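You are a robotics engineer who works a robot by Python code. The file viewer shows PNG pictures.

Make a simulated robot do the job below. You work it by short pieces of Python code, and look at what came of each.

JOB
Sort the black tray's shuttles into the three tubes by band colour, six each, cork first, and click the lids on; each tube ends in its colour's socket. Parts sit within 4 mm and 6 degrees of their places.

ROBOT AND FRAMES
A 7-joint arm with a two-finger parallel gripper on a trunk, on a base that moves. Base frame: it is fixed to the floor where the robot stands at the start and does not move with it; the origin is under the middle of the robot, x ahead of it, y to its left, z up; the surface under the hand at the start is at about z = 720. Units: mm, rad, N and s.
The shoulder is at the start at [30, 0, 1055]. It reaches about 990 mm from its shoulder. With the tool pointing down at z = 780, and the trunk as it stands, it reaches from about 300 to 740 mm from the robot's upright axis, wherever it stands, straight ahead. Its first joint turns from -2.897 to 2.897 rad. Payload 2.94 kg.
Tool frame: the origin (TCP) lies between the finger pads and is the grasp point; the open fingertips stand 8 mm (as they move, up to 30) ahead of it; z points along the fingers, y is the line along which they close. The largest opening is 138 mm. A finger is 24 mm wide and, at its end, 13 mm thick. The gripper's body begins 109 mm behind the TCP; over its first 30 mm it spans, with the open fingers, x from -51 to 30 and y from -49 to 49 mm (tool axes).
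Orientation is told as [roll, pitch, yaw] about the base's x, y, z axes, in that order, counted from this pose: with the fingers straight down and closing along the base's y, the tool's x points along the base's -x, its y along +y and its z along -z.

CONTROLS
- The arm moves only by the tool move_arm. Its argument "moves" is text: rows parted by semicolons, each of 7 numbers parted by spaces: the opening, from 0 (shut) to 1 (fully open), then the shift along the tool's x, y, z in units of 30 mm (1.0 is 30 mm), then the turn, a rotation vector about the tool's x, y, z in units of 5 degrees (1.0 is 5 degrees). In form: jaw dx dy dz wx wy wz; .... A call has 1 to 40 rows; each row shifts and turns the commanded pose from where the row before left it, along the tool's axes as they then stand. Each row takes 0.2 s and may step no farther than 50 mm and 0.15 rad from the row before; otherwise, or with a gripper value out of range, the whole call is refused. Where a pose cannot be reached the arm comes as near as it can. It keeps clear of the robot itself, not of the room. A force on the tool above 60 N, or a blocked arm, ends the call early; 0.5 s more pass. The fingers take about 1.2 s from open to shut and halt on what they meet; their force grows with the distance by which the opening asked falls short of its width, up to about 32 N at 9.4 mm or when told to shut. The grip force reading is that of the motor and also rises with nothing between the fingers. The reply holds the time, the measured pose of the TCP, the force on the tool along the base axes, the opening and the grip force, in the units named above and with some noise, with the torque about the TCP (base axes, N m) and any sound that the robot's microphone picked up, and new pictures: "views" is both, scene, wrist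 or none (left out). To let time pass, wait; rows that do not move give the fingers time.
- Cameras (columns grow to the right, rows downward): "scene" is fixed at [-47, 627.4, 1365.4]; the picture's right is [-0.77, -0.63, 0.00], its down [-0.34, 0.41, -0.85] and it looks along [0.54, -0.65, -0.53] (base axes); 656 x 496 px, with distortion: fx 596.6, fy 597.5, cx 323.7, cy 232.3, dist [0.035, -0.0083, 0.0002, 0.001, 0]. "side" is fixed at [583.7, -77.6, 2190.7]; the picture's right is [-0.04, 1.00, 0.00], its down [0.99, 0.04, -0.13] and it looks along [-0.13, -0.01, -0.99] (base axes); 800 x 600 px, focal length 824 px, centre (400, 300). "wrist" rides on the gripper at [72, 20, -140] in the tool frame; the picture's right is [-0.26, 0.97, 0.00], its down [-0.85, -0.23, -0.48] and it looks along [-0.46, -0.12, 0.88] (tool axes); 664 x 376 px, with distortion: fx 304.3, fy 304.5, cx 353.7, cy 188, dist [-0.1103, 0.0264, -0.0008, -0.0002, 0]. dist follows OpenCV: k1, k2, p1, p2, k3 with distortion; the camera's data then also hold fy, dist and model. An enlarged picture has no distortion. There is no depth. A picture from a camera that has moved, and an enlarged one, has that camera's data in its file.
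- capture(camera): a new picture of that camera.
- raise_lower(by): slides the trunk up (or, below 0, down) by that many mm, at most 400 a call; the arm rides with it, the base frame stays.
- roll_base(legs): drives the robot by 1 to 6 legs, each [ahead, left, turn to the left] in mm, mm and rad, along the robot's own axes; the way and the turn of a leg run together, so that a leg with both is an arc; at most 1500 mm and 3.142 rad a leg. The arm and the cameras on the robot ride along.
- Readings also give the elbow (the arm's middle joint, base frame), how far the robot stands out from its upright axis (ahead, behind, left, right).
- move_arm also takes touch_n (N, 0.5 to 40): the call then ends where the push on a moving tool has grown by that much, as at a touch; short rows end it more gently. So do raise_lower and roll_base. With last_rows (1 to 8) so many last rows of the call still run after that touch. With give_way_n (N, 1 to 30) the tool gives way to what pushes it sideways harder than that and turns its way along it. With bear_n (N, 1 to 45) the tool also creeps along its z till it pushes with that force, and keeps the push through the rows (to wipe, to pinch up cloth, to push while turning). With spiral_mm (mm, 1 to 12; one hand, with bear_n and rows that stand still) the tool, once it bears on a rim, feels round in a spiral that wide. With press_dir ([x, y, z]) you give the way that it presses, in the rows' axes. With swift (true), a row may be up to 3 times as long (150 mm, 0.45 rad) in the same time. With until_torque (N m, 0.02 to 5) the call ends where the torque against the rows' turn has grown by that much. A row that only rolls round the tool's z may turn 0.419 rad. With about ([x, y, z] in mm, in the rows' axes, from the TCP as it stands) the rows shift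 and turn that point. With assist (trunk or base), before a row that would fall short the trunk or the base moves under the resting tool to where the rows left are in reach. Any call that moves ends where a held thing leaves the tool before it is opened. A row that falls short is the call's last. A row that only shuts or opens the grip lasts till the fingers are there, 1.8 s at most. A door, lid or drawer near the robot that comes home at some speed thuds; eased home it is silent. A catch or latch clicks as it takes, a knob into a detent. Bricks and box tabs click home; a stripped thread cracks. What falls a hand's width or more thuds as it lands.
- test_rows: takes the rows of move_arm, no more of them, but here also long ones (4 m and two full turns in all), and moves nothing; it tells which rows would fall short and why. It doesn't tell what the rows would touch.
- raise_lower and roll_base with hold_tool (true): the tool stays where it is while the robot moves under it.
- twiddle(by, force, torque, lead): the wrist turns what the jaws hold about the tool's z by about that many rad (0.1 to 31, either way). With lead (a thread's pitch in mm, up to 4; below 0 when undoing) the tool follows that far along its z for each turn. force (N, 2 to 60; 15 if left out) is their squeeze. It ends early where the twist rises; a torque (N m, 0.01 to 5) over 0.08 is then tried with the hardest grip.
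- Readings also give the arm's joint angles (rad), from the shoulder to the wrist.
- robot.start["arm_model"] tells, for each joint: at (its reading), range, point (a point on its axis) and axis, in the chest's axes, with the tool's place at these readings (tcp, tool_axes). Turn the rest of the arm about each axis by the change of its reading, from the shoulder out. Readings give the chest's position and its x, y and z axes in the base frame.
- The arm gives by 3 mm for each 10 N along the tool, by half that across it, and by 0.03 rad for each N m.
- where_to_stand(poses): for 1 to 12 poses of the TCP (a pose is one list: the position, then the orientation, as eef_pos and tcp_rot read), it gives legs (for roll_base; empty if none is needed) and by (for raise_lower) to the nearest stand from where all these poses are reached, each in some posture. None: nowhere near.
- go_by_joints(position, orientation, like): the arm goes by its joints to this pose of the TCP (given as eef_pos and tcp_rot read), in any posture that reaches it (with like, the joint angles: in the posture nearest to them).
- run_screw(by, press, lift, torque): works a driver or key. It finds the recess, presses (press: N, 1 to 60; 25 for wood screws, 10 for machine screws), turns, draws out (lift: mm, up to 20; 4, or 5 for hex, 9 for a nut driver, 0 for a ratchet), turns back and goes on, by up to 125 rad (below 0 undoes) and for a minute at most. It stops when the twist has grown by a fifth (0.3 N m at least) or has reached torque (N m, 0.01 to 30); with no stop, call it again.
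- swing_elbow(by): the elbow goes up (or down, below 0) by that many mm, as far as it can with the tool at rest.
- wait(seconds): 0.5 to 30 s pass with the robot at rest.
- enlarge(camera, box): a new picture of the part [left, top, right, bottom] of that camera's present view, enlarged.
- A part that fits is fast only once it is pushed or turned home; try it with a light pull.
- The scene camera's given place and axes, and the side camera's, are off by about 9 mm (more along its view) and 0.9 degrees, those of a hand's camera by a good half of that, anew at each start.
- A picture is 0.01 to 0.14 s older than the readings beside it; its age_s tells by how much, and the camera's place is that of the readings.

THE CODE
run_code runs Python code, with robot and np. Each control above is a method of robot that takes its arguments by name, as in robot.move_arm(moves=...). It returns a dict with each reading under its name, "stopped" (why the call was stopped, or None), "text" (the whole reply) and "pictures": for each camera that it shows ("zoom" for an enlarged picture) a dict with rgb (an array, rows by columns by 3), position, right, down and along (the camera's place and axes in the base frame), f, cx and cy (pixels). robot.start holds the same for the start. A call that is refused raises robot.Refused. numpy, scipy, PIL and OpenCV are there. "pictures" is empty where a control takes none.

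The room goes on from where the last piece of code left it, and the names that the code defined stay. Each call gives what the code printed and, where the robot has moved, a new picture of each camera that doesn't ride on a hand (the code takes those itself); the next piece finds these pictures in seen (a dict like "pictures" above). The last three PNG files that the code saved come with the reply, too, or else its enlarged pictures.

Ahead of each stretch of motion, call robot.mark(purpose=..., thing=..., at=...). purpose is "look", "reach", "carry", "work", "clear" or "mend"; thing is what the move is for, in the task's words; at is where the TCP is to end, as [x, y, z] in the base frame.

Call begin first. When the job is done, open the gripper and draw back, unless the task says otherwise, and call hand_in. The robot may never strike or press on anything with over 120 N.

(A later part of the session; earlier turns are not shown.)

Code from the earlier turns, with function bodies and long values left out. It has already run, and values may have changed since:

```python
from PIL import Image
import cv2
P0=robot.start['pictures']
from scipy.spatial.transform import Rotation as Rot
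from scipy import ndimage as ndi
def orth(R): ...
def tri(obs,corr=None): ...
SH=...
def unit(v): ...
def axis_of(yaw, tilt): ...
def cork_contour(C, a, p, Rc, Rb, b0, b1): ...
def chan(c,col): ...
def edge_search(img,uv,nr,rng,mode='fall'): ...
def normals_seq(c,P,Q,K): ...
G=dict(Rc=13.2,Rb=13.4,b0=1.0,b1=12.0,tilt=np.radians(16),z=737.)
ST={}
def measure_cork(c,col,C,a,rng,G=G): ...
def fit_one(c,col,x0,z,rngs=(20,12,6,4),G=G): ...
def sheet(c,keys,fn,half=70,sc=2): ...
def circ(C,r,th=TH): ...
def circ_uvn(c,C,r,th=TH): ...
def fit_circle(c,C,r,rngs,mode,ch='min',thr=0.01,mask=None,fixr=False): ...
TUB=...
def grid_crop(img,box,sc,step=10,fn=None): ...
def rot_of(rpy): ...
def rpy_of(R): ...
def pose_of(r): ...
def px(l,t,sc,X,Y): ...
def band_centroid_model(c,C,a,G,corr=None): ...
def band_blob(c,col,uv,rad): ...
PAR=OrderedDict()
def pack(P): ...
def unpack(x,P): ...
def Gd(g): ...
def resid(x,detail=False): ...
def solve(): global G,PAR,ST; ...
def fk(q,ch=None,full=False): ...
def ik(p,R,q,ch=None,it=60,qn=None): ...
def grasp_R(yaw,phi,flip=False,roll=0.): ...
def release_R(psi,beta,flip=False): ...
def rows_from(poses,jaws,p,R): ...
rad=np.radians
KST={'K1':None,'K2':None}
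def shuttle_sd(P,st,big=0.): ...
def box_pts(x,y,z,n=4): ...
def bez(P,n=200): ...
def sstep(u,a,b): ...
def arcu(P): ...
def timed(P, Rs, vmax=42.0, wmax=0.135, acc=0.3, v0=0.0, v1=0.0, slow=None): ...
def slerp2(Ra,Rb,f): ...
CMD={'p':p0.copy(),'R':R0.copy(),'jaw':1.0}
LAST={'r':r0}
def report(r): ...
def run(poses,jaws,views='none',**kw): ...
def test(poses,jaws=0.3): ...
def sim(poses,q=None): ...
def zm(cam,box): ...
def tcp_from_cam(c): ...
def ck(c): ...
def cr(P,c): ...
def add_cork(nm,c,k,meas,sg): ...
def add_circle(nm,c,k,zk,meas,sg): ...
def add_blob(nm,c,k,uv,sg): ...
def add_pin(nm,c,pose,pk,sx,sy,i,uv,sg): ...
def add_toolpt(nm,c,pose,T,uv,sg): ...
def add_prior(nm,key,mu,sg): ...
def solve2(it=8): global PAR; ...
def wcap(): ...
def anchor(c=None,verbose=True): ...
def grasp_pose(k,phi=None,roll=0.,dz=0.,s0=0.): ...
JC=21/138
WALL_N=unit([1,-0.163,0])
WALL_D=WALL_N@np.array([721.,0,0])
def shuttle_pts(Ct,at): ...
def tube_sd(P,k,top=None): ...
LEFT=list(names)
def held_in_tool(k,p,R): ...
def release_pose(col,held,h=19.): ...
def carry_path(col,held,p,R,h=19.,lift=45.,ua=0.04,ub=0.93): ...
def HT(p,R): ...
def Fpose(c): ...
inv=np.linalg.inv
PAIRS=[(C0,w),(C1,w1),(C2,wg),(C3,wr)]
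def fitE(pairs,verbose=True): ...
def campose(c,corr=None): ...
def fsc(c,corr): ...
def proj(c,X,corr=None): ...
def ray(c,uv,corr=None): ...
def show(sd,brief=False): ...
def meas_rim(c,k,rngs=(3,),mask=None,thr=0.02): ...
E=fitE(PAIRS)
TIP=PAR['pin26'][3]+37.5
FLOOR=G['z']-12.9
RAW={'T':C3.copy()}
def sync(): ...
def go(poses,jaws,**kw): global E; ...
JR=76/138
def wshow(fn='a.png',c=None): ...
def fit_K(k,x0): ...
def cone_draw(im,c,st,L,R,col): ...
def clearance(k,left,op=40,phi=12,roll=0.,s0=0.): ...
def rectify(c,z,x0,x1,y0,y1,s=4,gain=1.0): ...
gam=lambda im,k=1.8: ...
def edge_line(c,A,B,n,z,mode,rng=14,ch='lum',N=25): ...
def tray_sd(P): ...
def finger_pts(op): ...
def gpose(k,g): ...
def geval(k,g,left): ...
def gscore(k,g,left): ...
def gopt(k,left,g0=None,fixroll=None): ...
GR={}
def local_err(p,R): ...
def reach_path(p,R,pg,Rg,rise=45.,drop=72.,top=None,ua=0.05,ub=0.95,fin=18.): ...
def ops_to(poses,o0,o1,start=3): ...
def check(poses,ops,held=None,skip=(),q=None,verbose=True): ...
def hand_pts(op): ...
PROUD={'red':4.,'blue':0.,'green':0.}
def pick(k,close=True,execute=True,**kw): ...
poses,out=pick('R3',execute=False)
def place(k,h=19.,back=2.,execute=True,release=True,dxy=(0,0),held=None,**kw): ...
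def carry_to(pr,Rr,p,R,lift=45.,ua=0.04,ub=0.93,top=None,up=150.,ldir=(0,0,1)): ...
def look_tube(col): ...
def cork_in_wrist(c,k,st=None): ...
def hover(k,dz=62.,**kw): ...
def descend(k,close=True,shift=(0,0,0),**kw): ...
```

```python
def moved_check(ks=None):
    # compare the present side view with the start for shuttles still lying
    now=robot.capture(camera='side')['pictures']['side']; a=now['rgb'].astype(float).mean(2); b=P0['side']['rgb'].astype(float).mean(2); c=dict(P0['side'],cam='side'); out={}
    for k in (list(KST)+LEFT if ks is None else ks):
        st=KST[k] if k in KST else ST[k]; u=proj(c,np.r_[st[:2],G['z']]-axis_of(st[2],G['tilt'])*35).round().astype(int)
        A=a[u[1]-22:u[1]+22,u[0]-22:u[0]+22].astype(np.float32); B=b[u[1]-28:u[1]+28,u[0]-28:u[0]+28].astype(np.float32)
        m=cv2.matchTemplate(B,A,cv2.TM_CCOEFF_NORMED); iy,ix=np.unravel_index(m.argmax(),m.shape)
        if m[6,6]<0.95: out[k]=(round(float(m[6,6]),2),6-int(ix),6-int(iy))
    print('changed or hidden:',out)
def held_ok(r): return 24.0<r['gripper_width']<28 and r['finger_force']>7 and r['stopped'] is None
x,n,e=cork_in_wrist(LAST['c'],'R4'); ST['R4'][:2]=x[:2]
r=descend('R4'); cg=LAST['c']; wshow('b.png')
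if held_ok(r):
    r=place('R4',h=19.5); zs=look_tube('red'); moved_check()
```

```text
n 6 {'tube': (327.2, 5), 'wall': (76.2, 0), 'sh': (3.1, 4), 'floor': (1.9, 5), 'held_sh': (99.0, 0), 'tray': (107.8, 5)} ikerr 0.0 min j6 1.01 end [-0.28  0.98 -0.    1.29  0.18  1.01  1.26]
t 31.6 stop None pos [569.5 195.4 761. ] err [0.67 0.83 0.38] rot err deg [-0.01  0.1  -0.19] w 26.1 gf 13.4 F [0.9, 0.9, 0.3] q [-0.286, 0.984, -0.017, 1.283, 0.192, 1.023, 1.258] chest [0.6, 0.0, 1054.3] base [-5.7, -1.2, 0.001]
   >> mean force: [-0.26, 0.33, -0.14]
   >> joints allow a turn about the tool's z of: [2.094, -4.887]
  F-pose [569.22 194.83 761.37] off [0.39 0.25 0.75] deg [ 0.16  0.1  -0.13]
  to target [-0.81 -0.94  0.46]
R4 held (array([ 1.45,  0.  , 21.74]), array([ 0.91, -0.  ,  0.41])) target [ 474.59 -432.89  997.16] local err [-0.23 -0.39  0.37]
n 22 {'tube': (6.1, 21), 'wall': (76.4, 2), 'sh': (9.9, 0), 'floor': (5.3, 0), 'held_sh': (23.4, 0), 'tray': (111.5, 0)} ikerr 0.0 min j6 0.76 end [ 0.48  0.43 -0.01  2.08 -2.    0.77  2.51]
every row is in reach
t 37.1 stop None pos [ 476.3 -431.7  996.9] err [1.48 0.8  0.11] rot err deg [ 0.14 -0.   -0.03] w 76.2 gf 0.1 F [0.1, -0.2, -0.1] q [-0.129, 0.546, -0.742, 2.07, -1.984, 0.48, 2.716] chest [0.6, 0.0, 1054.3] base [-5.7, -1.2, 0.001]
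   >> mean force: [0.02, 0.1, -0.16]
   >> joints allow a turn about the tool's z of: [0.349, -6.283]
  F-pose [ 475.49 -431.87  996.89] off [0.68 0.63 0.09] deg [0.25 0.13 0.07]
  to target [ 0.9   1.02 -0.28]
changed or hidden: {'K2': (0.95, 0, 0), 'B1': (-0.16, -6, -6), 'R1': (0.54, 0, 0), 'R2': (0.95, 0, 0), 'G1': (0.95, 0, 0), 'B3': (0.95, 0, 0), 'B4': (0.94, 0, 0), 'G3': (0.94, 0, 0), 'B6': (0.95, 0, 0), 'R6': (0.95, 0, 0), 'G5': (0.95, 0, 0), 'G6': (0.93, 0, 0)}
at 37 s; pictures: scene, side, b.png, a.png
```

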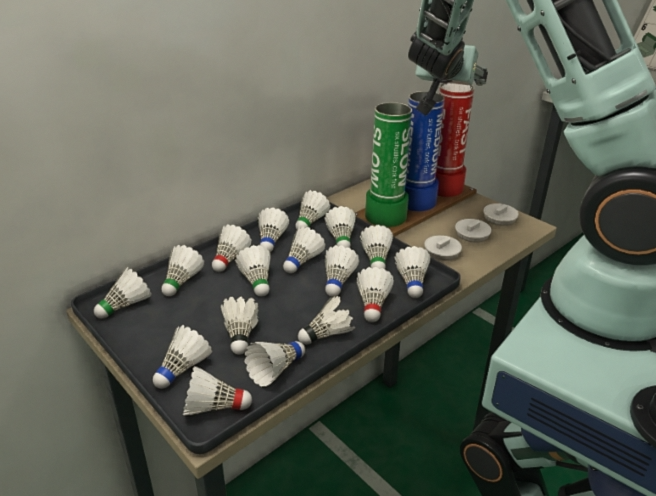

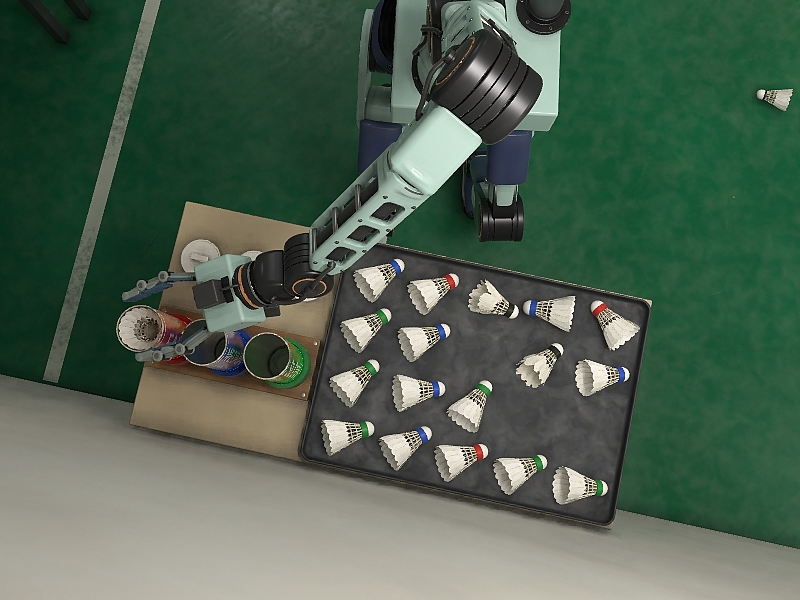

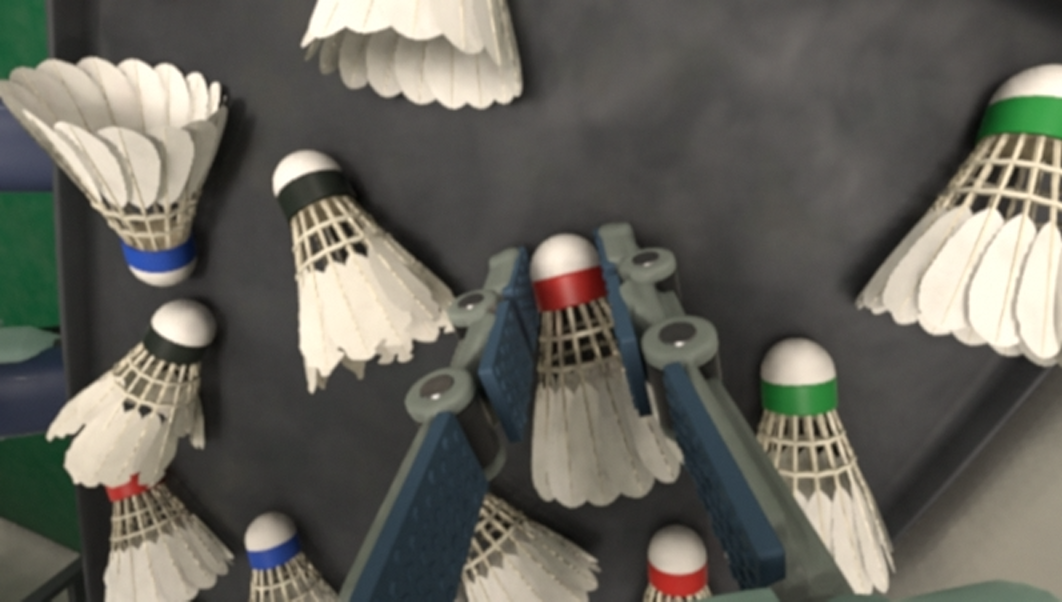

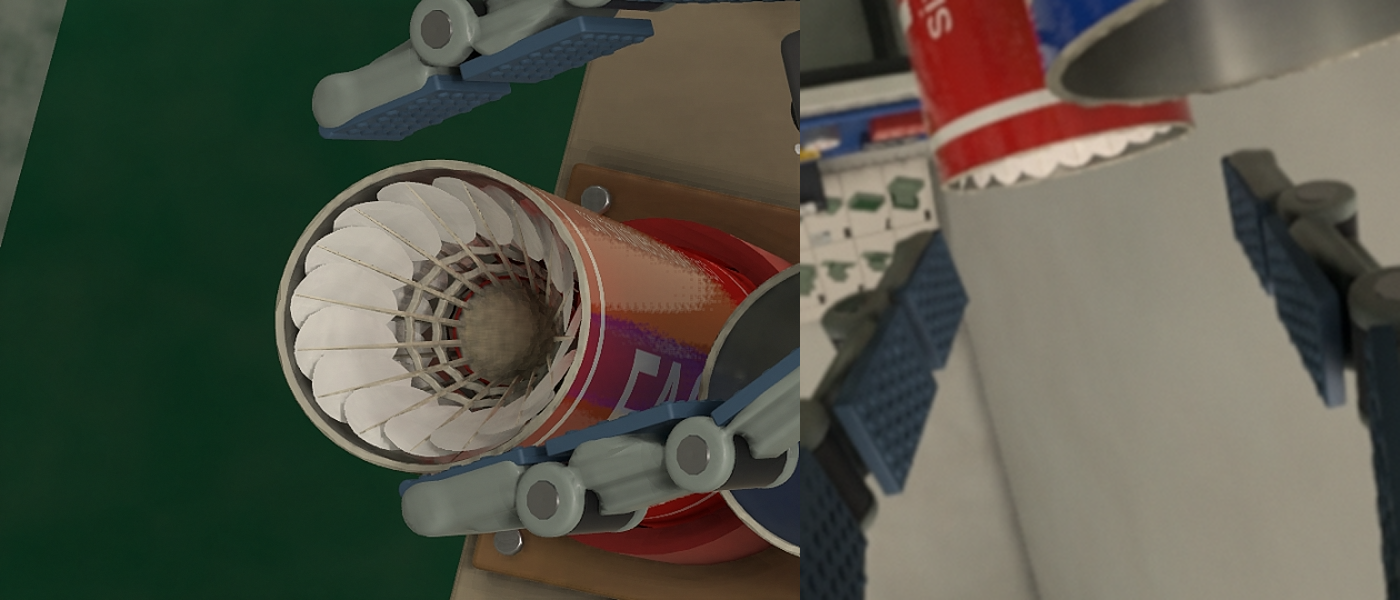

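```python
REF={'side':seen['side']['rgb'].copy()}
def moved_check(ks=None):
    now=robot.capture(camera='side')['pictures']['side']; a=now['rgb'].astype(float).mean(2); b=REF['side'].astype(float).mean(2); c=dict(P0['side'],cam='side'); out={}
    a=ndi.gaussian_filter(a,0.7); b=ndi.gaussian_filter(b,0.7)
    for k in (list(KST)+LEFT if ks is None else ks):
        st=KST[k] if k in KST else ST[k]; u=proj(c,np.r_[st[:2],G['z']]-axis_of(st[2],G['tilt'])*35).round().astype(int)
        A=a[u[1]-22:u[1]+22,u[0]-22:u[0]+22].astype(np.float32); B=b[u[1]-28:u[1]+28,u[0]-28:u[0]+28].astype(np.float32)
        m=cv2.matchTemplate(B,A,cv2.TM_CCOEFF_NORMED); iy,ix=np.unravel_index(m.argmax(),m.shape)
        if m[6,6]<0.93 or (ix,iy)!=(6,6): out[k]=(round(float(m[6,6]),2),6-int(ix),6-int(iy))
    print('changed or hidden:',out); return out
def gmulti(k,left):
    R=[]
    for g0 in ([12,0,8,0,0,40],[12,0,8,1.5,2,35],[12,0,8,1.5,-2,35],[18,6,4,1,0,36],[18,-6,4,1,0,36],[22,4,3,1.5,1,34],[22,-4,3,1.5,-1,34],[12,10,3.5,1.5,0,36],[12,-10,3.5,1.5,0,36]):
        R.append(gopt(k,left,g0))
    R.sort(key=lambda t:t[1])
    for g,s,d in R[:3]: print(k,g,round(s,1),{j:round(float(v),1) for j,v in d.items() if v<9})
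    return R[0][0]
GR['R1']=gmulti('R1',LEFT)
gmulti('B1',[j for j in LEFT if j!='R1']); gmulti('R2',[j for j in LEFT if j!='B2'])
r=hover('R1'); wshow()
```

```text
R1 [10.   -3.    7.65  1.5   0.7  36.  ] 2.6 {'tray': 2.6, 'floor': 2.1, 'gap': 4.3, 'own': 4.3}
R1 [10.   -3.    7.65  1.5   0.2  35.  ] 2.6 {'tray': 2.6, 'floor': 2.1, 'gap': 4.3, 'own': 4.3}
R1 [10.  -4.   7.2  1.5  0.4 36. ] 2.6 {'tray': 2.5, 'floor': 2.0, 'gap': 4.6, 'own': 4.6}
B1 [14.   8.   4.4  1.5  0.2 36. ] 8.6 {'tray': 2.6, 'floor': 2.0, 'gap': 4.8, 'own': 4.8}
B1 [13.   8.   4.4  1.5  0.4 37. ] 8.6 {'tray': 2.4, 'floor': 2.0, 'gap': 5.1, 'own': 5.1}
B1 [10.  10.   4.2  1.5 -0.6 37. ] 9.0 {'tray': 3.0, 'floor': 2.0, 'gap': 4.9, 'own': 4.5}
R2 [ 10.  -10.    4.2   1.5   0.9  38. ] 10.1 {'tray': 2.4, 'floor': 1.9, 'gap': 5.1, 'own': 4.7}
R2 [ 10.   -10.     4.15   1.5   -0.1   36.  ] 10.2 {'tray': 2.4, 'floor': 2.0, 'gap': 4.9, 'own': 4.7}
R2 [ 10.   -10.     4.05   1.5   -0.1   36.  ] 10.3 {'tray': 2.5, 'floor': 2.1, 'gap': 4.9, 'own': 4.7}
R1 target [351.66  12.99 759.42] local err [ 0.46 -0.1  -0.07]
n 18 {'tube': (7.6, 0), 'wall': (114.6, 0), 'sh': (25.1, 17), 'floor': (64.2, 17), 'held_sh': (99.0, 0), 'tray': (54.4, 17)} ikerr 0.0 min j6 0.56 end [0.12 0.32 0.02 2.35 0.31 0.56 0.63]
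every row is in reach
t 41.0 stop None pos [350.3  12.  822.1] err [-0.9  -1.09  0.61] rot err deg [ 0.23  0.06 -0.09] w 36.5 gf 0.1 F [0.5, 0.4, -1.0] q [-0.38, 0.37, -0.532, 2.344, 0.613, 0.644, 0.344] chest [0.7, 0.0, 1055.0] base [-5.7, -1.2, 0.001]
   >> joints allow a turn about the tool's z of: [3.142, -5.061]
  F-pose [351.13  13.99 821.46] off [-0.07  0.9  -0.03] deg [ 0.29 -0.04 -0.12]
  cork seen [0.15 0.3 ] -0.3 33 0.28 hand off [-0.53  1.    0.04]
at 41 s; pictures: scene, side, a.png
```

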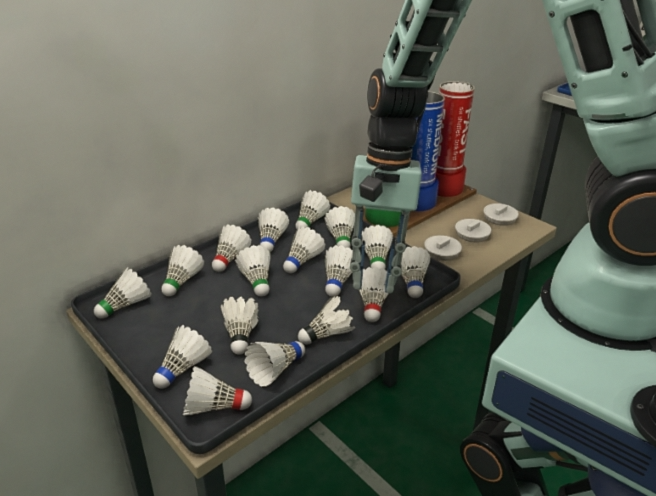

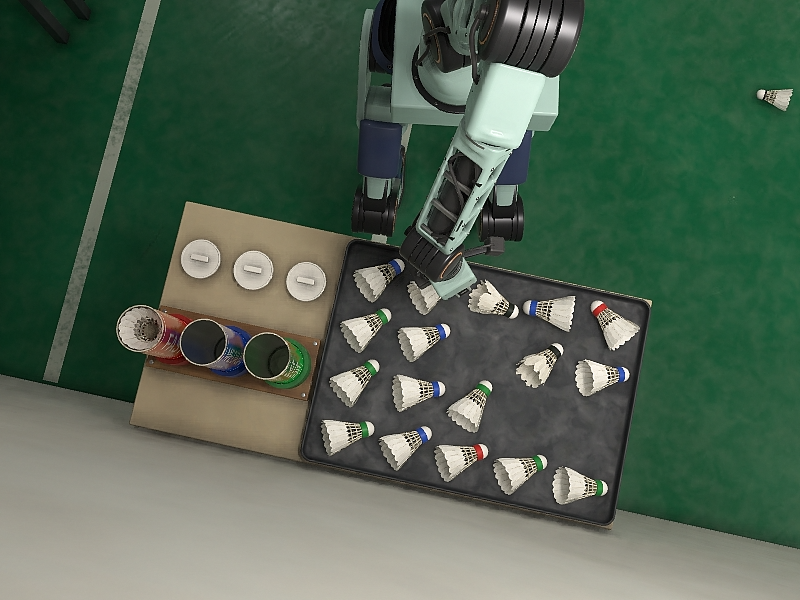

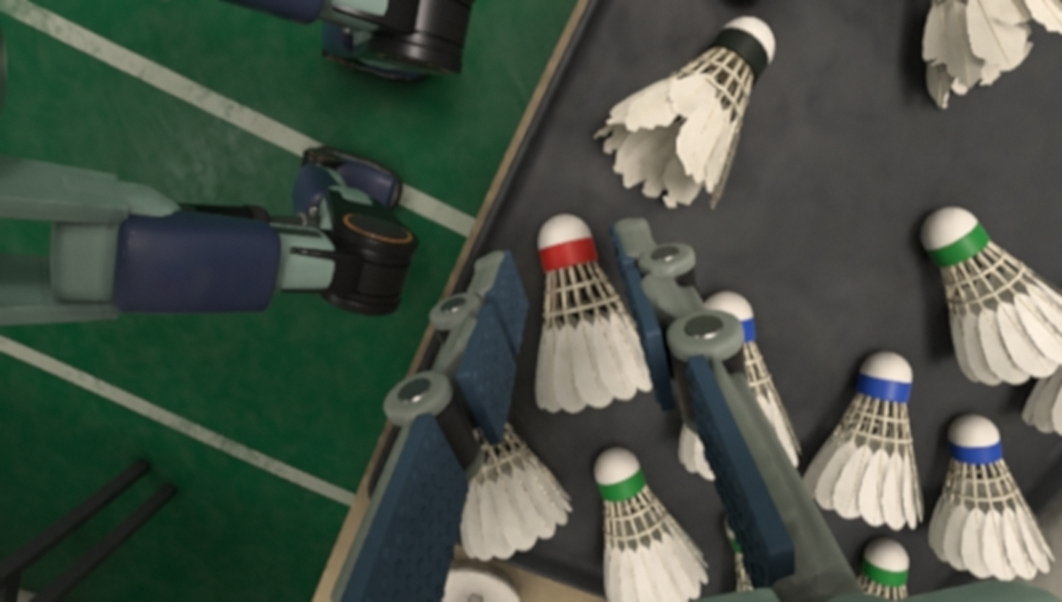

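```python
def descend(k,close=True,shift=(0,0,0),**kw):
    g=GR[k]; pg,Rg=gpose(k,g); pg=pg+shift; F=LAST['F']; le=0.45*(F[:3,3]-CMD['p'])+0.55*local_err(pg,Rg)
    t=pg-le; P=bez([CMD['p'],t+[0,0,45],t+[0,0,30],t]); u=arcu(P)
    poses=timed(P,slerp2(CMD['R'],Rg,sstep(u,0,0.4)),vmax=18,acc=0.4); jaws=[g[5]/138]*len(poses)
    check(poses,g[5])
    if close: poses=poses+[poses[-1]]*2; jaws=jaws+[jaws[-1],JC]
    r=go(poses,jaws,**kw); print('  to target',LAST['F'][:3,3]-pg); return r
r=descend('R1'); cg=LAST['c']; wshow('b.png')
if held_ok(r):
    poses,out=place('R1',h=20,execute=False); print(np.array(out['tube']).round())
    if min(out['tube'][:-4])>20:
        r=place('R1',h=20); zs=look_tube('red'); moved_check()
```

```text
n 6 {'tube': (181.8, 5), 'wall': (290.1, 5), 'sh': (4.2, 4), 'floor': (2.3, 5), 'held_sh': (99.0, 0), 'tray': (2.7, 4)} ikerr 0.0 min j6 0.39 end [0.12 0.51 0.02 2.35 0.42 0.39 0.49]
t 43.3 stop None pos [351.9  12.7 760. ] err [0.23 0.34 0.39] rot err deg [-0.01 -0.1  -0.09] w 25.9 gf 12.1 F [-0.3, 0.7, -0.4] q [-0.237, 0.541, -0.375, 2.346, 0.824, 0.501, 0.131] chest [0.6, 0.0, 1055.0] base [-5.7, -1.2, 0.001]
   >> mean force: [-0.1, -0.15, 0.1]
   >> joints allow a turn about the tool's z of: [3.142, -4.887]
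  F-pose [352.28  12.39 759.54] off [ 0.62  0.03 -0.07] deg [ 0.25 -0.19 -0.06]
  to target [ 0.62 -0.6   0.12]
R1 held (array([ 2.15, -0.  , 19.93]), array([ 0.91, -0.  ,  0.4 ])) target [ 475.18 -434.73  997.54] local err [-0.22 -0.12  0.38]
n 19 {'tube': (6.6, 18), 'wall': (132.6, 18), 'sh': (14.6, 0), 'floor': (5.5, 0), 'held_sh': (21.0, 0), 'tray': (6.6, 0)} ikerr 0.0 min j6 0.42 end [ 0.49  0.43 -0.01  2.07 -2.    0.77  2.51]
every row is in reach
[182. 185. 190. 198. 190. 166. 136. 104.  87.  86.  71.  57.  56.  58.  55.  35.  14.   8.   7.]
R1 held (array([ 2.15, -0.  , 19.93]), array([ 0.91, -0.  ,  0.4 ])) target [ 475.18 -434.73  997.54] local err [-0.22 -0.12  0.38]
n 19 {'tube': (6.6, 18), 'wall': (132.6, 18), 'sh': (14.6, 0), 'floor': (5.5, 0), 'held_sh': (21.0, 0), 'tray': (6.6, 0)} ikerr 0.0 min j6 0.42 end [ 0.49  0.43 -0.01  2.07 -2.    0.77  2.51]
every row is in reach
t 48.2 stop None pos [ 476.3 -434.7  997. ] err [ 0.9  -0.09 -0.16] rot err deg [-0.   -0.    0.04] w 76.1 gf 0.0 F [-0.5, -0.1, -0.9] q [-0.138, 0.559, -0.761, 2.066, -2.0, 0.471, 2.737] chest [0.6, 0.0, 1054.1] base [-5.7, -1.2, 0.001]
   >> mean force: [0.14, 0.21, -0.2]
   >> joints allow a turn about the tool's z of: [0.349, -6.283]
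  F-pose [ 475.74 -434.83  997.79] off [ 0.34 -0.22  0.63] deg [ 0.04 -0.01  0.06]
  to target [ 0.56 -0.1   0.25]
changed or hidden: {}
at 48 s; pictures: scene, side, b.png, a.png
```

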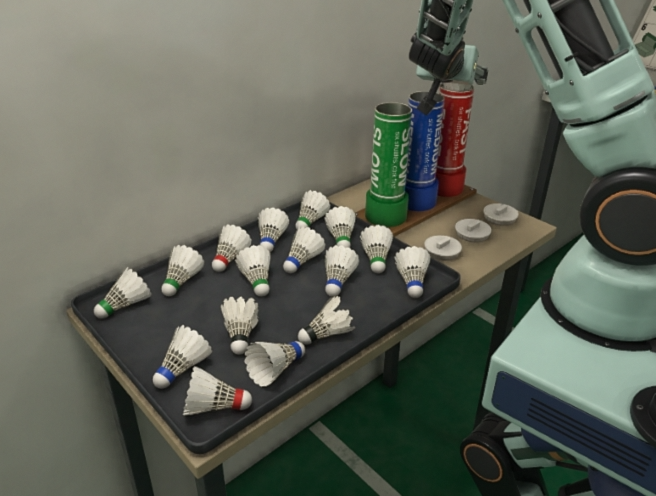

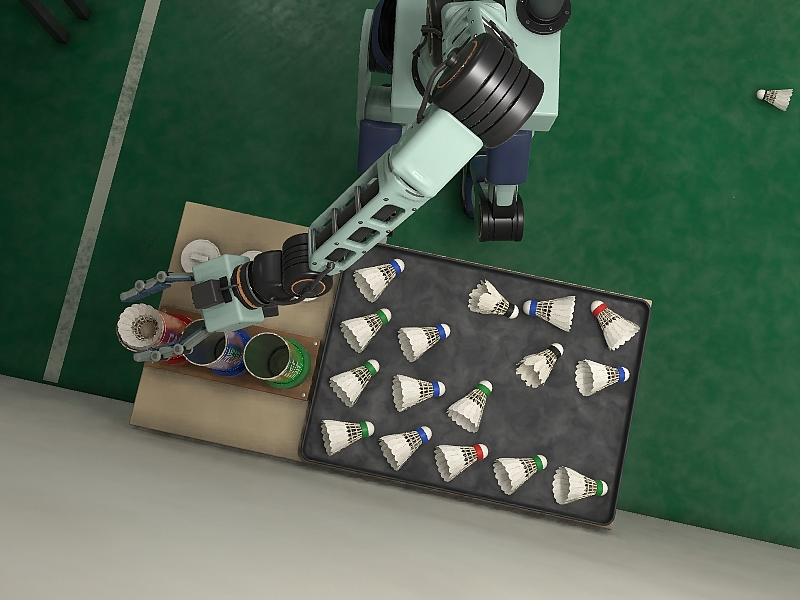

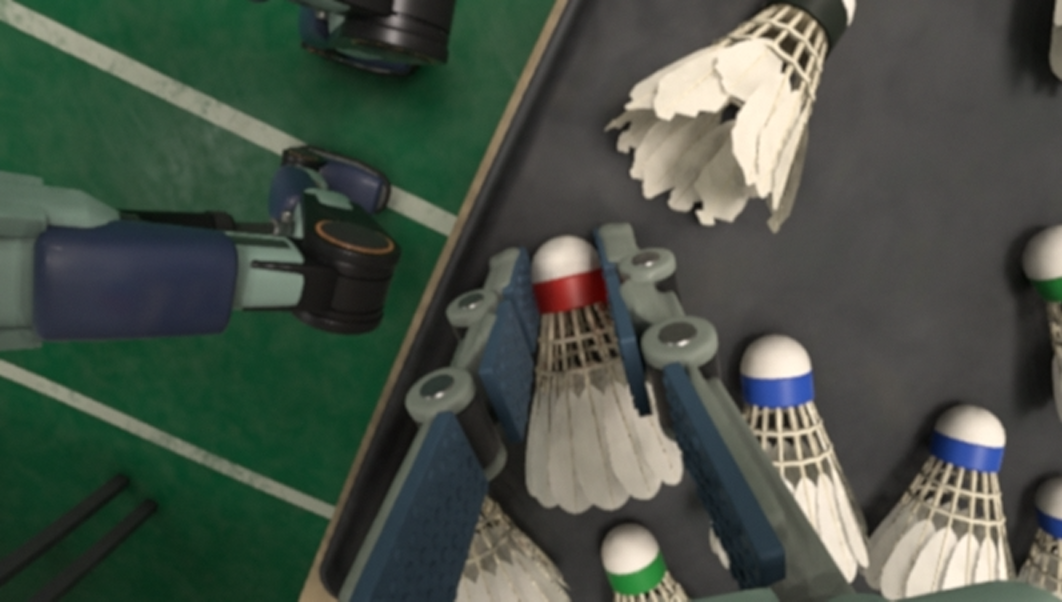

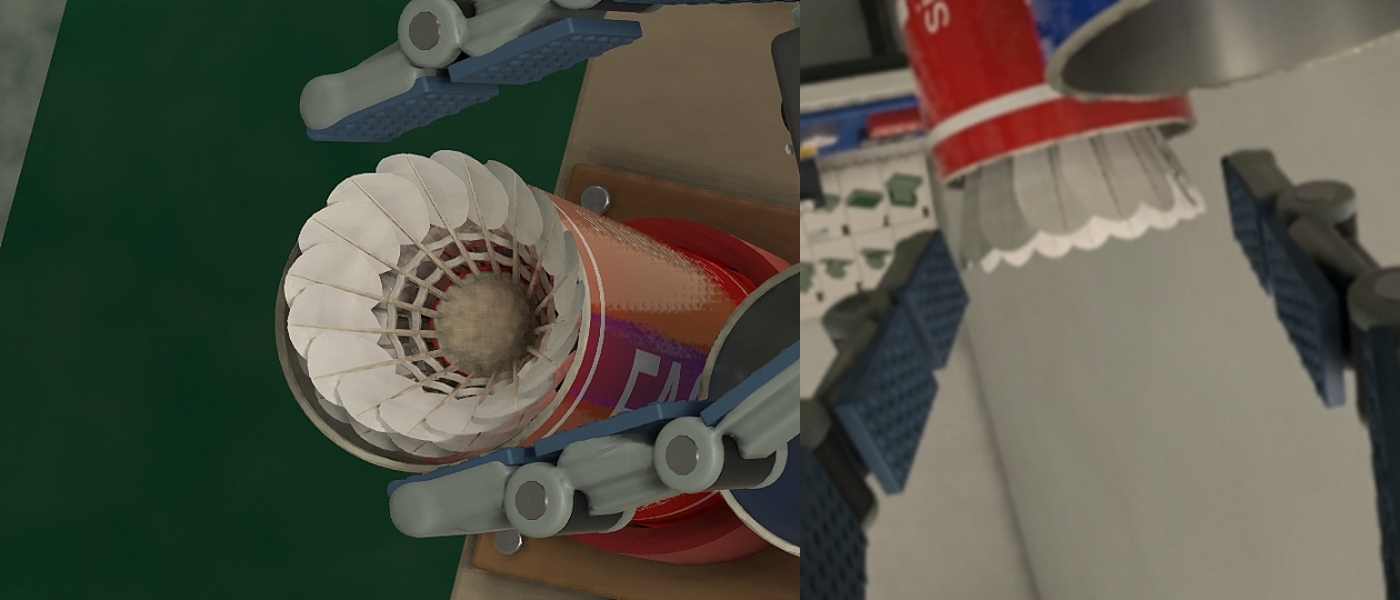

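```python
TIP0=TIP-1.0   # fingertip lead when nearly shut
def vert_R(yaw): return grasp_R(yaw,0.)
def swing_path(col,proud,yaw,z_end,dxy=(0,0)):
    p,R=CMD['p'],CMD['R']; Rv=vert_R(yaw); tip=p+R[:,2]*TIP0; top=PAR['tz'][0]
    end=np.r_[PAR[col]+dxy,top+z_end]; le=local_err(end-Rv[:,2]*TIP0,Rv); end=end-le
    hi=top+proud+26; t=np.linspace(0,1,200)
    z=tip[2]+(hi-tip[2])*(1-(1-np.clip(t/0.3,0,1))**2)+(end[2]-hi)*np.clip((t-0.7)/0.3,0,1)**2
    xy=tip[:2]+np.outer(sstep(t,0.2,0.75),end[:2]-tip[:2])
    Rs=slerp2(R,Rv,0.5*sstep(t,0.08,0.92)+0.5*np.clip((t-0.08)/0.84,0,1)); P=np.c_[xy,z]-Rs.as_matrix()[:,:,2]*TIP0
    return timed(P,Rs,vmax=22,wmax=0.125,acc=0.4)
PROUD['red']=20.
for yaw in (108,130,150):
    poses=swing_path('red',20,rad(yaw),6); ops=ops_to(poses,76,3.6,start=4)
    res,Q,out=check(poses,ops); print(test(poses)); print(np.array(out['tube']).round(), np.abs(np.diff(Q[:,:7],axis=0)).max(0))
print(Q)
```

```text
n 14 {'tube': (-15.2, 13), 'wall': (105.5, 11), 'sh': (99.0, 0), 'floor': (232.9, 0), 'held_sh': (99.0, 0), 'tray': (271.4, 0)} ikerr 0.0 min j6 0.55 end [ 0.79  0.82  0.01  0.85 -0.01  1.46  0.47]
every row is in reach
[  3.   3.   8.  15.  16.  17.  18.  19.  21.  22.  17.   1. -11. -15.] [0.05 0.11 0.02 0.19 0.35 0.18 0.36]
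n 14 {'tube': (-15.2, 13), 'wall': (108.4, 11), 'sh': (99.0, 0), 'floor': (233.0, 0), 'held_sh': (99.0, 0), 'tray': (271.5, 0)} ikerr 0.0 min j6 0.49 end [ 0.79  0.82  0.01  0.85 -0.01  1.46  0.09]
every row is in reach
[  3.   3.   9.  14.  16.  16.  17.  19.  20.  21.  17.   2. -11. -15.] [0.05 0.12 0.02 0.2  0.39 0.19 0.44]
n 15 {'tube': (-15.1, 14), 'wall': (108.0, 12), 'sh': (99.0, 0), 'floor': (233.0, 0), 'held_sh': (99.0, 0), 'tray': (271.5, 0)} ikerr 0.0 min j6 0.42 end [ 0.79  0.82  0.01  0.85 -0.01  1.46 -0.26]
every row is in reach
[  3.   3.   8.  12.  15.  15.  16.  17.  18.  20.  21.  17.   2. -11. -15.] [0.07 0.11 0.03 0.19 0.4  0.18 0.48]
[[ 0.47  0.42 -0.03  2.07 -1.99  0.75  2.5   0.  ]
 [ 0.49  0.39 -0.02  2.06 -1.94  0.72  2.41  0.  ]
 [ 0.53  0.33 -0.02  2.02 -1.78  0.57  2.16  0.  ]
 [ 0.57  0.3  -0.01  1.97 -1.51  0.46  1.8   0.  ]
 [ 0.64  0.29  0.02  1.9  -1.13  0.42  1.34  0.  ]
 [ 0.67  0.3   0.02  1.81 -0.73  0.45  0.86  0.  ]
 [ 0.71  0.33  0.02  1.71 -0.44  0.55  0.5   0.  ]
 [ 0.73  0.37  0.02  1.6  -0.26  0.69  0.26  0.  ]
 [ 0.75  0.43  0.02  1.47 -0.15  0.85  0.09  0.  ]
 [ 0.77  0.51  0.02  1.32 -0.09  1.02 -0.03  0.  ]
 [ 0.78  0.6   0.02  1.15 -0.05  1.2  -0.13  0.  ]
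 [ 0.79  0.71  0.02  0.96 -0.02  1.38 -0.2   0.  ]
 [ 0.79  0.82  0.01  0.8  -0.01  1.51 -0.26  0.  ]
 [ 0.79  0.82  0.01  0.84 -0.01  1.48 -0.26  0.  ]
 [ 0.79  0.82  0.01  0.85 -0.01  1.46 -0.26  0.02]]
at 48 s; pictures: scene, side
```

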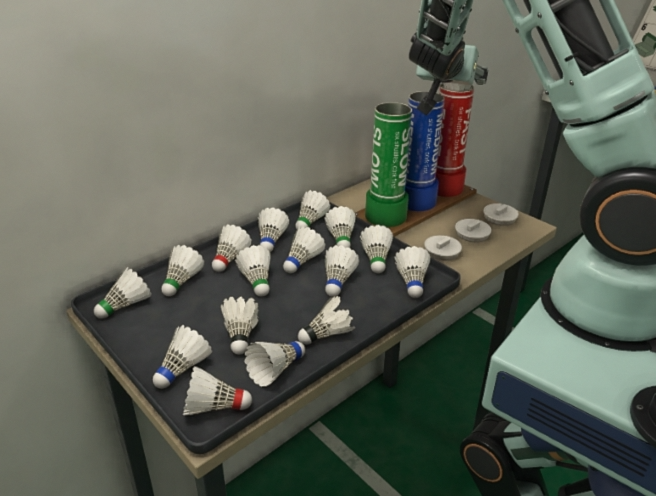

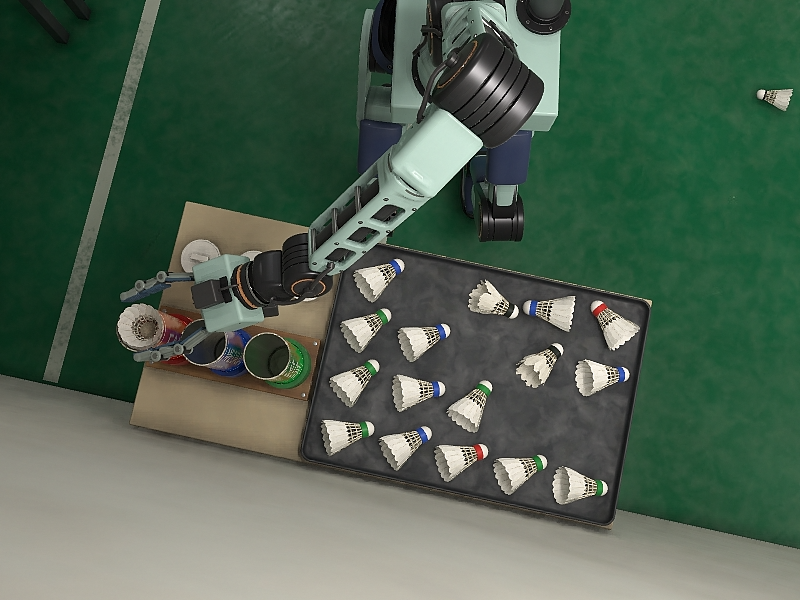

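```python
JP=3.6/138
poses=swing_path('red',20,rad(100),8); ops=ops_to(poses,76,3.6,start=4)
print(test(poses))
robot.mark(purpose='reach',thing='top shuttle in the red tube',at=poses[-1][0].round().tolist())
r=go(poses,[o/138 for o in ops])
def look_top(col,fn='a.png'):
    uv=proj(dict(P0['scene'],cam='scene'),np.r_[PAR[col],985]); zc=zm('scene',[uv[0]-55,max(uv[1]-45,0),uv[0]+55,max(uv[1]-45,0)+84])
    a=cv2.resize(LAST['c']['rgb'][20:330,200:510],(750,750),interpolation=cv2.INTER_CUBIC)
    Image.fromarray(np.hstack([cv2.resize(zc['rgb'],(980,750),interpolation=cv2.INTER_CUBIC),a])).save(fn); return zc
zc=look_top('red')
```

```text
every row is in reach
t 51.5 stop None pos [ 482.  -453.  1000.9] err [ 0.73  0.02 -0.13] rot err deg [-0.07  0.05 -0.16] w 4.5 gf 0.1 F [-0.8, -0.5, 0.6] q [0.766, 0.827, -0.049, 0.84, 0.035, 1.475, 0.597] chest [0.6, 0.0, 1054.1] base [-5.7, -1.2, 0.001]
   >> joints allow a turn about the tool's z of: [2.618, -3.84]
  F-pose [ 482.42 -454.15 1001.19] off [ 1.15 -1.13  0.17] deg [ 0.08 -0.01 -0.1 ]
at 51 s; pictures: scene, side, a.png
```

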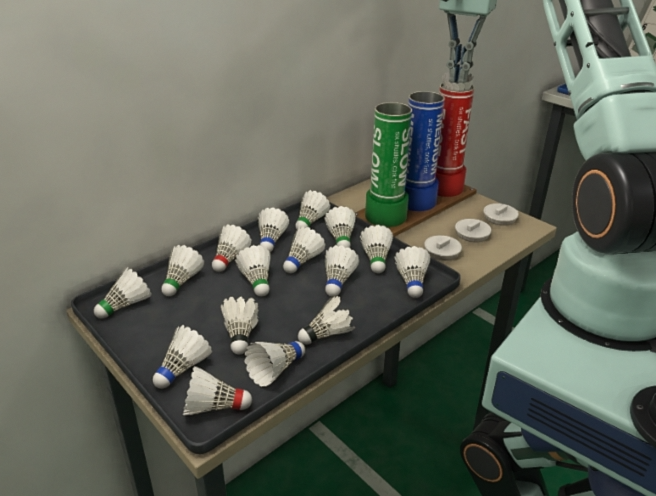

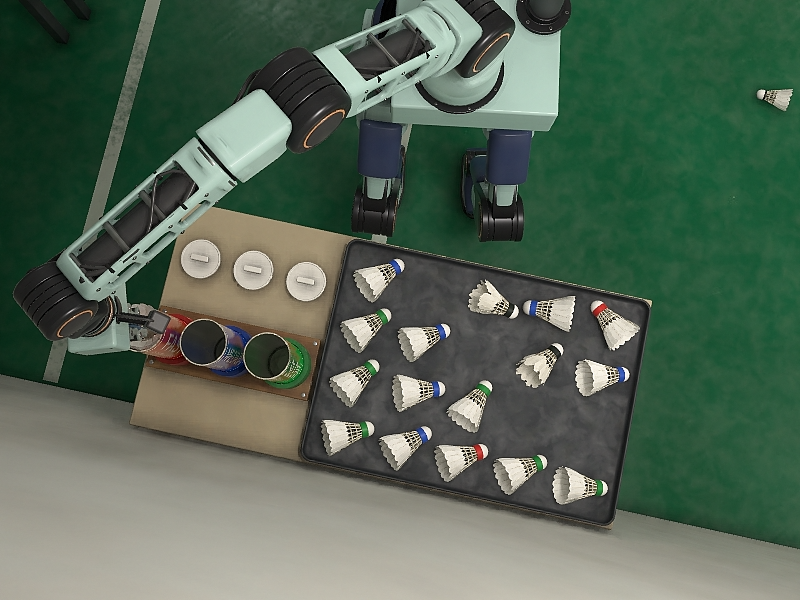

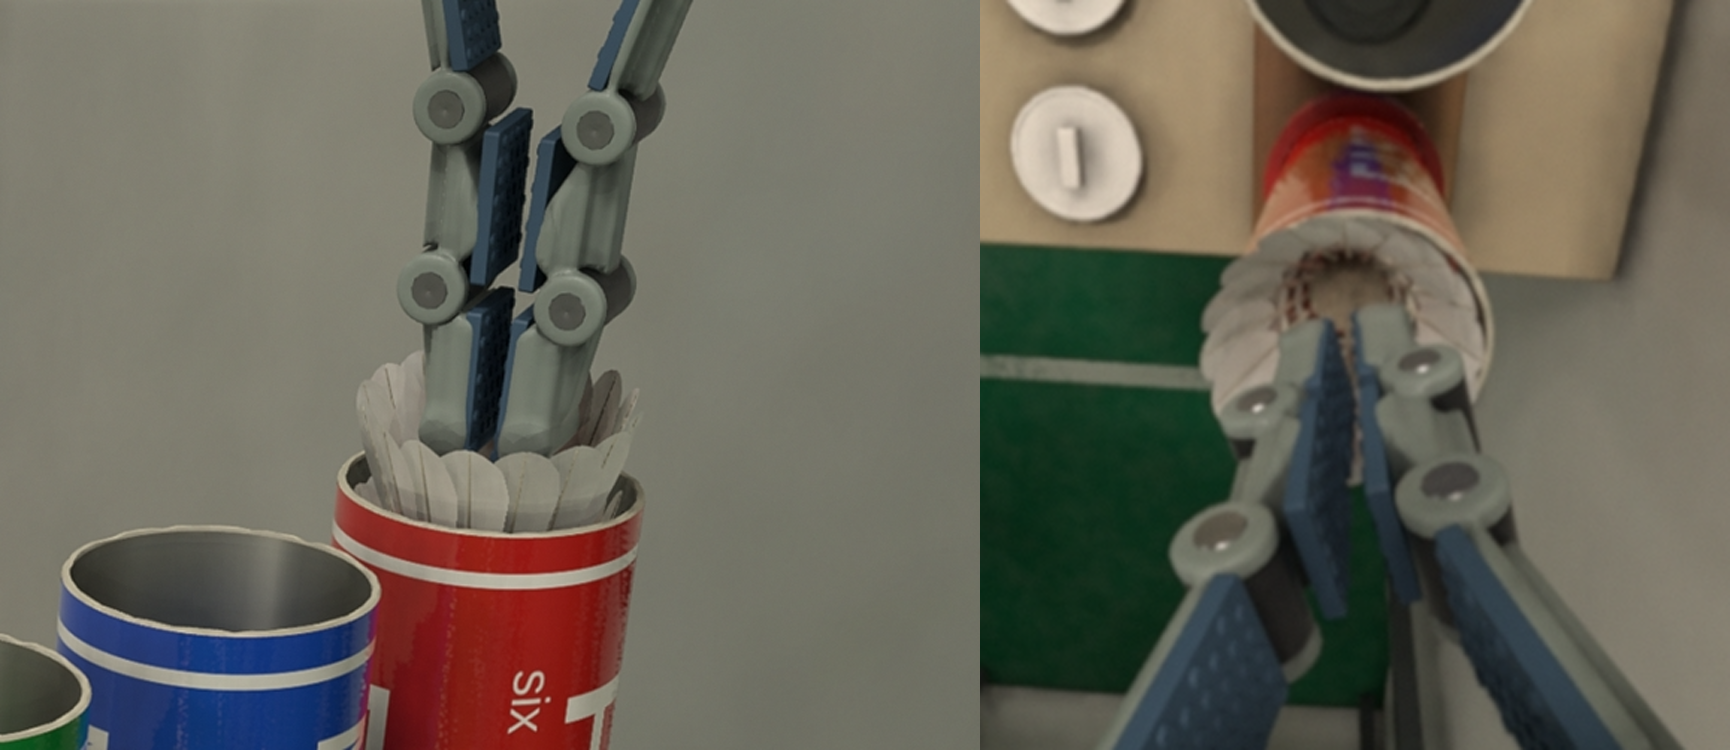

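```python
VIEWS={'red_v1':(LAST['c'],zc)}
def reanchor():
    global E
    F=LAST['F']; RAW['T']=inv(E)@F; sync()
def line(p1,R1=None,vmax=46,acc=0.3,**kw):
    R1=CMD['R'] if R1 is None else R1; P=np.linspace(CMD['p'],p1,60)
    return timed(P,slerp2(CMD['R'],R1,np.linspace(0,1,60)),vmax=vmax,acc=acc,**kw)
def even(p1,step,R1=None):
    R1=CMD['R'] if R1 is None else R1; n=max(1,int(np.ceil(np.linalg.norm(p1-CMD['p'])/step))); f=np.arange(1,n+1)/n
    return list(zip(CMD['p']+np.outer(f,p1-CMD['p']),slerp2(CMD['R'],R1,f).as_matrix()))
tgt=np.r_[PAR['red']-(LAST['F'][:3,3]-CMD['p'])[:2]*0.8,PAR['tz'][0]-70+TIP0]
poses=even(np.r_[tgt[:2],CMD['p'][2]-10],10)
poses=poses+[(np.r_[tgt[:2],z],CMD['R']) for z in np.linspace(poses[-1][0][2],tgt[2],8)[1:]]
poses=poses+[poses[-1]]*2
robot.mark(purpose='work',thing='push the stack down the red tube',at=tgt.round().tolist())
r=go(poses,JP,touch_n=4.0); print(r['text'])
zc=look_top('red')
```

```text
t 54.7 stop stopped in row 8: the force on the tool changed by as much as was asked; the commanded pose now lies on the row's line, as far along as the tool got pos [ 479.5 -452.5  943.7] err [-0.87 -0.3  20.46] rot err deg [-0.07  0.06 -0.17] w 0.0 gf 0.1 F [-0.3, -0.2, 0.2] q [0.763, 0.841, -0.052, 0.981, 0.038, 1.321, 0.592] chest [0.6, 0.0, 1054.1] base [-5.7, -1.2, 0.001]
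   >> joints allow a turn about the tool's z of: [2.618, -3.84]
   >> stopped in row 8: the force on the tool changed by as much as was asked; the commanded pose now lies on the row's line, as far along as the tool got
  F-pose [ 480.67 -453.68  943.42] off [ 0.29 -1.48 20.17] deg [-0.01 -0.01 -0.11]
time: 54.7
eef_pos: [479.5, -452.5, 943.7]
tcp_rot: [-0.001, -0.001, -1.399]
wrist_force: [-0.3, -0.2, 0.2]
ft_torque: [0.0, 0.0, 0.02]
gripper_width: 0.0
finger_force: 0.1
joint angles: [0.763, 0.841, -0.052, 0.981, 0.038, 1.321, 0.592]
elbow: [239.0, -202.5, 1272.0]
joints allow a turn about the tool's z of: [2.618, -3.84]
trunk travel left (down, up): [-275.0, 179.0]
robot x, y, heading: [-5.7, -1.2, 0.001]
stands out: [532.0, 283.0, 283.0, 506.0]
chest position: [0.6, 0.0, 1054.1]
chest axes: [[1.0, 0.0, 0.0], [0.0, 1.0, 0.0], [0.0, 0.0, 1.0]]
stopped in row 8: the force on the tool changed by as much as was asked; the commanded pose now lies on the row's line, as far along as the tool got
at 55 s; pictures: scene, side, a.png
```

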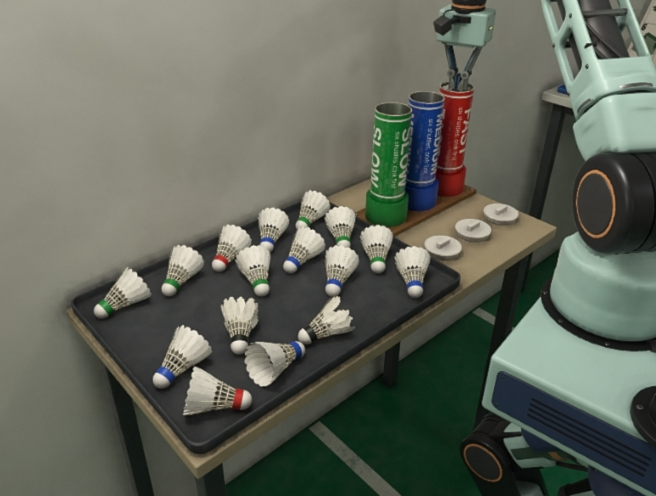

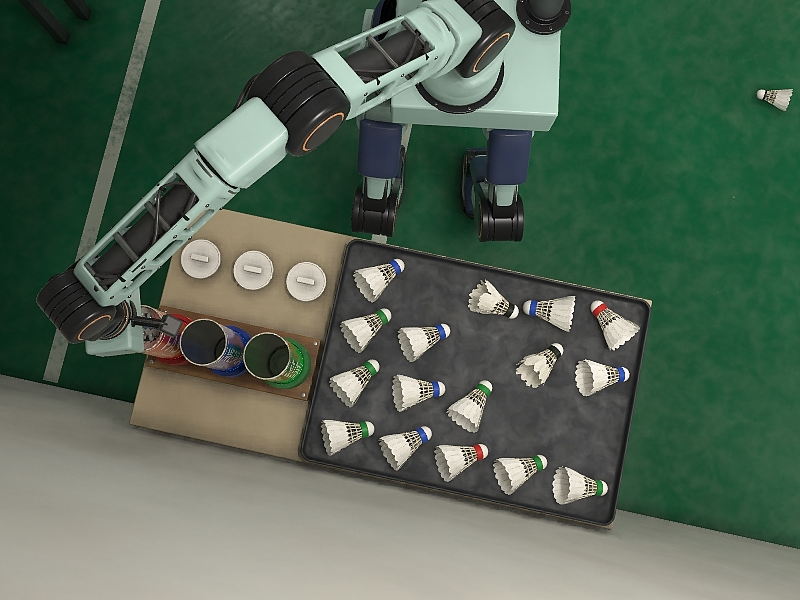

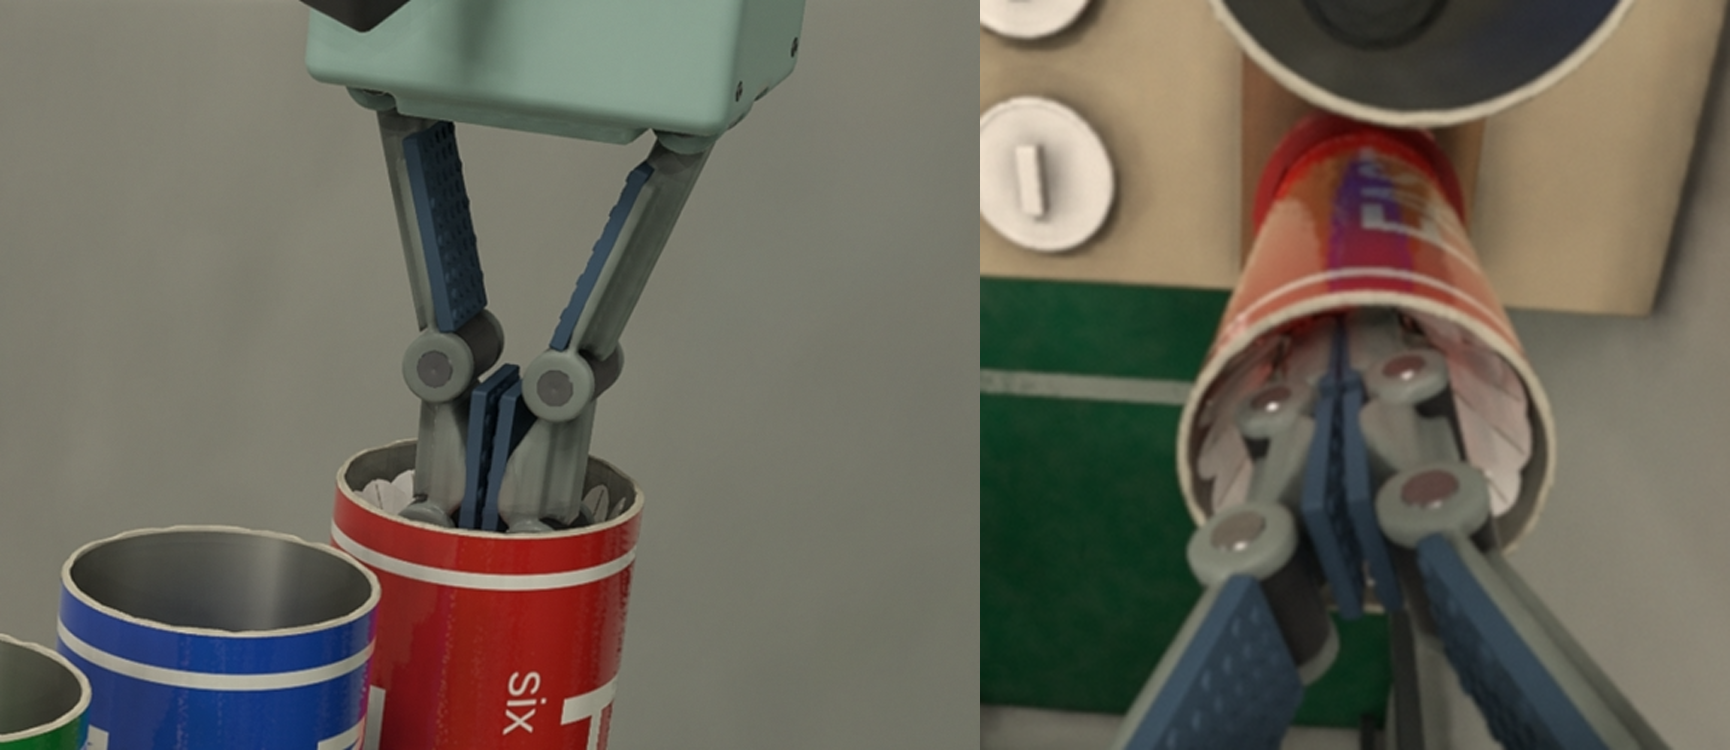

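```python
reanchor()
VIEWS['red_v2']=(LAST['c'],zc)
tgt=CMD['p']+[0,0,-14]
poses=even(tgt,1.5); poses=poses+[poses[-1]]*3
r=go(poses,0.0,touch_n=3.0); print(r['wrist_force'],r['ft_torque'])
zc=look_top('red')
```

```text
t 57.5 stop None pos [ 480.6 -451.7  929.1] err [-0.07  1.98 -0.32] rot err deg [-0.17  0.05 -0.06] w 0.0 gf 0.1 F [-0.2, -0.3, 0.0] q [0.761, 0.85, -0.054, 1.005, 0.04, 1.286, 0.592] chest [0.6, 0.0, 1054.1] base [-5.7, -1.2, 0.001]
   >> mean force: [-0.18, 0.26, -0.13]
   >> joints allow a turn about the tool's z of: [2.618, -4.014]
  F-pose [ 480.68 -453.33  927.89] off [ 0.02  0.34 -1.52] deg [ 0.1   0.04 -0.07]
[-0.2, -0.3, 0.0] [0.0, 0.01, -0.01]
at 58 s; pictures: scene, side, a.png
```

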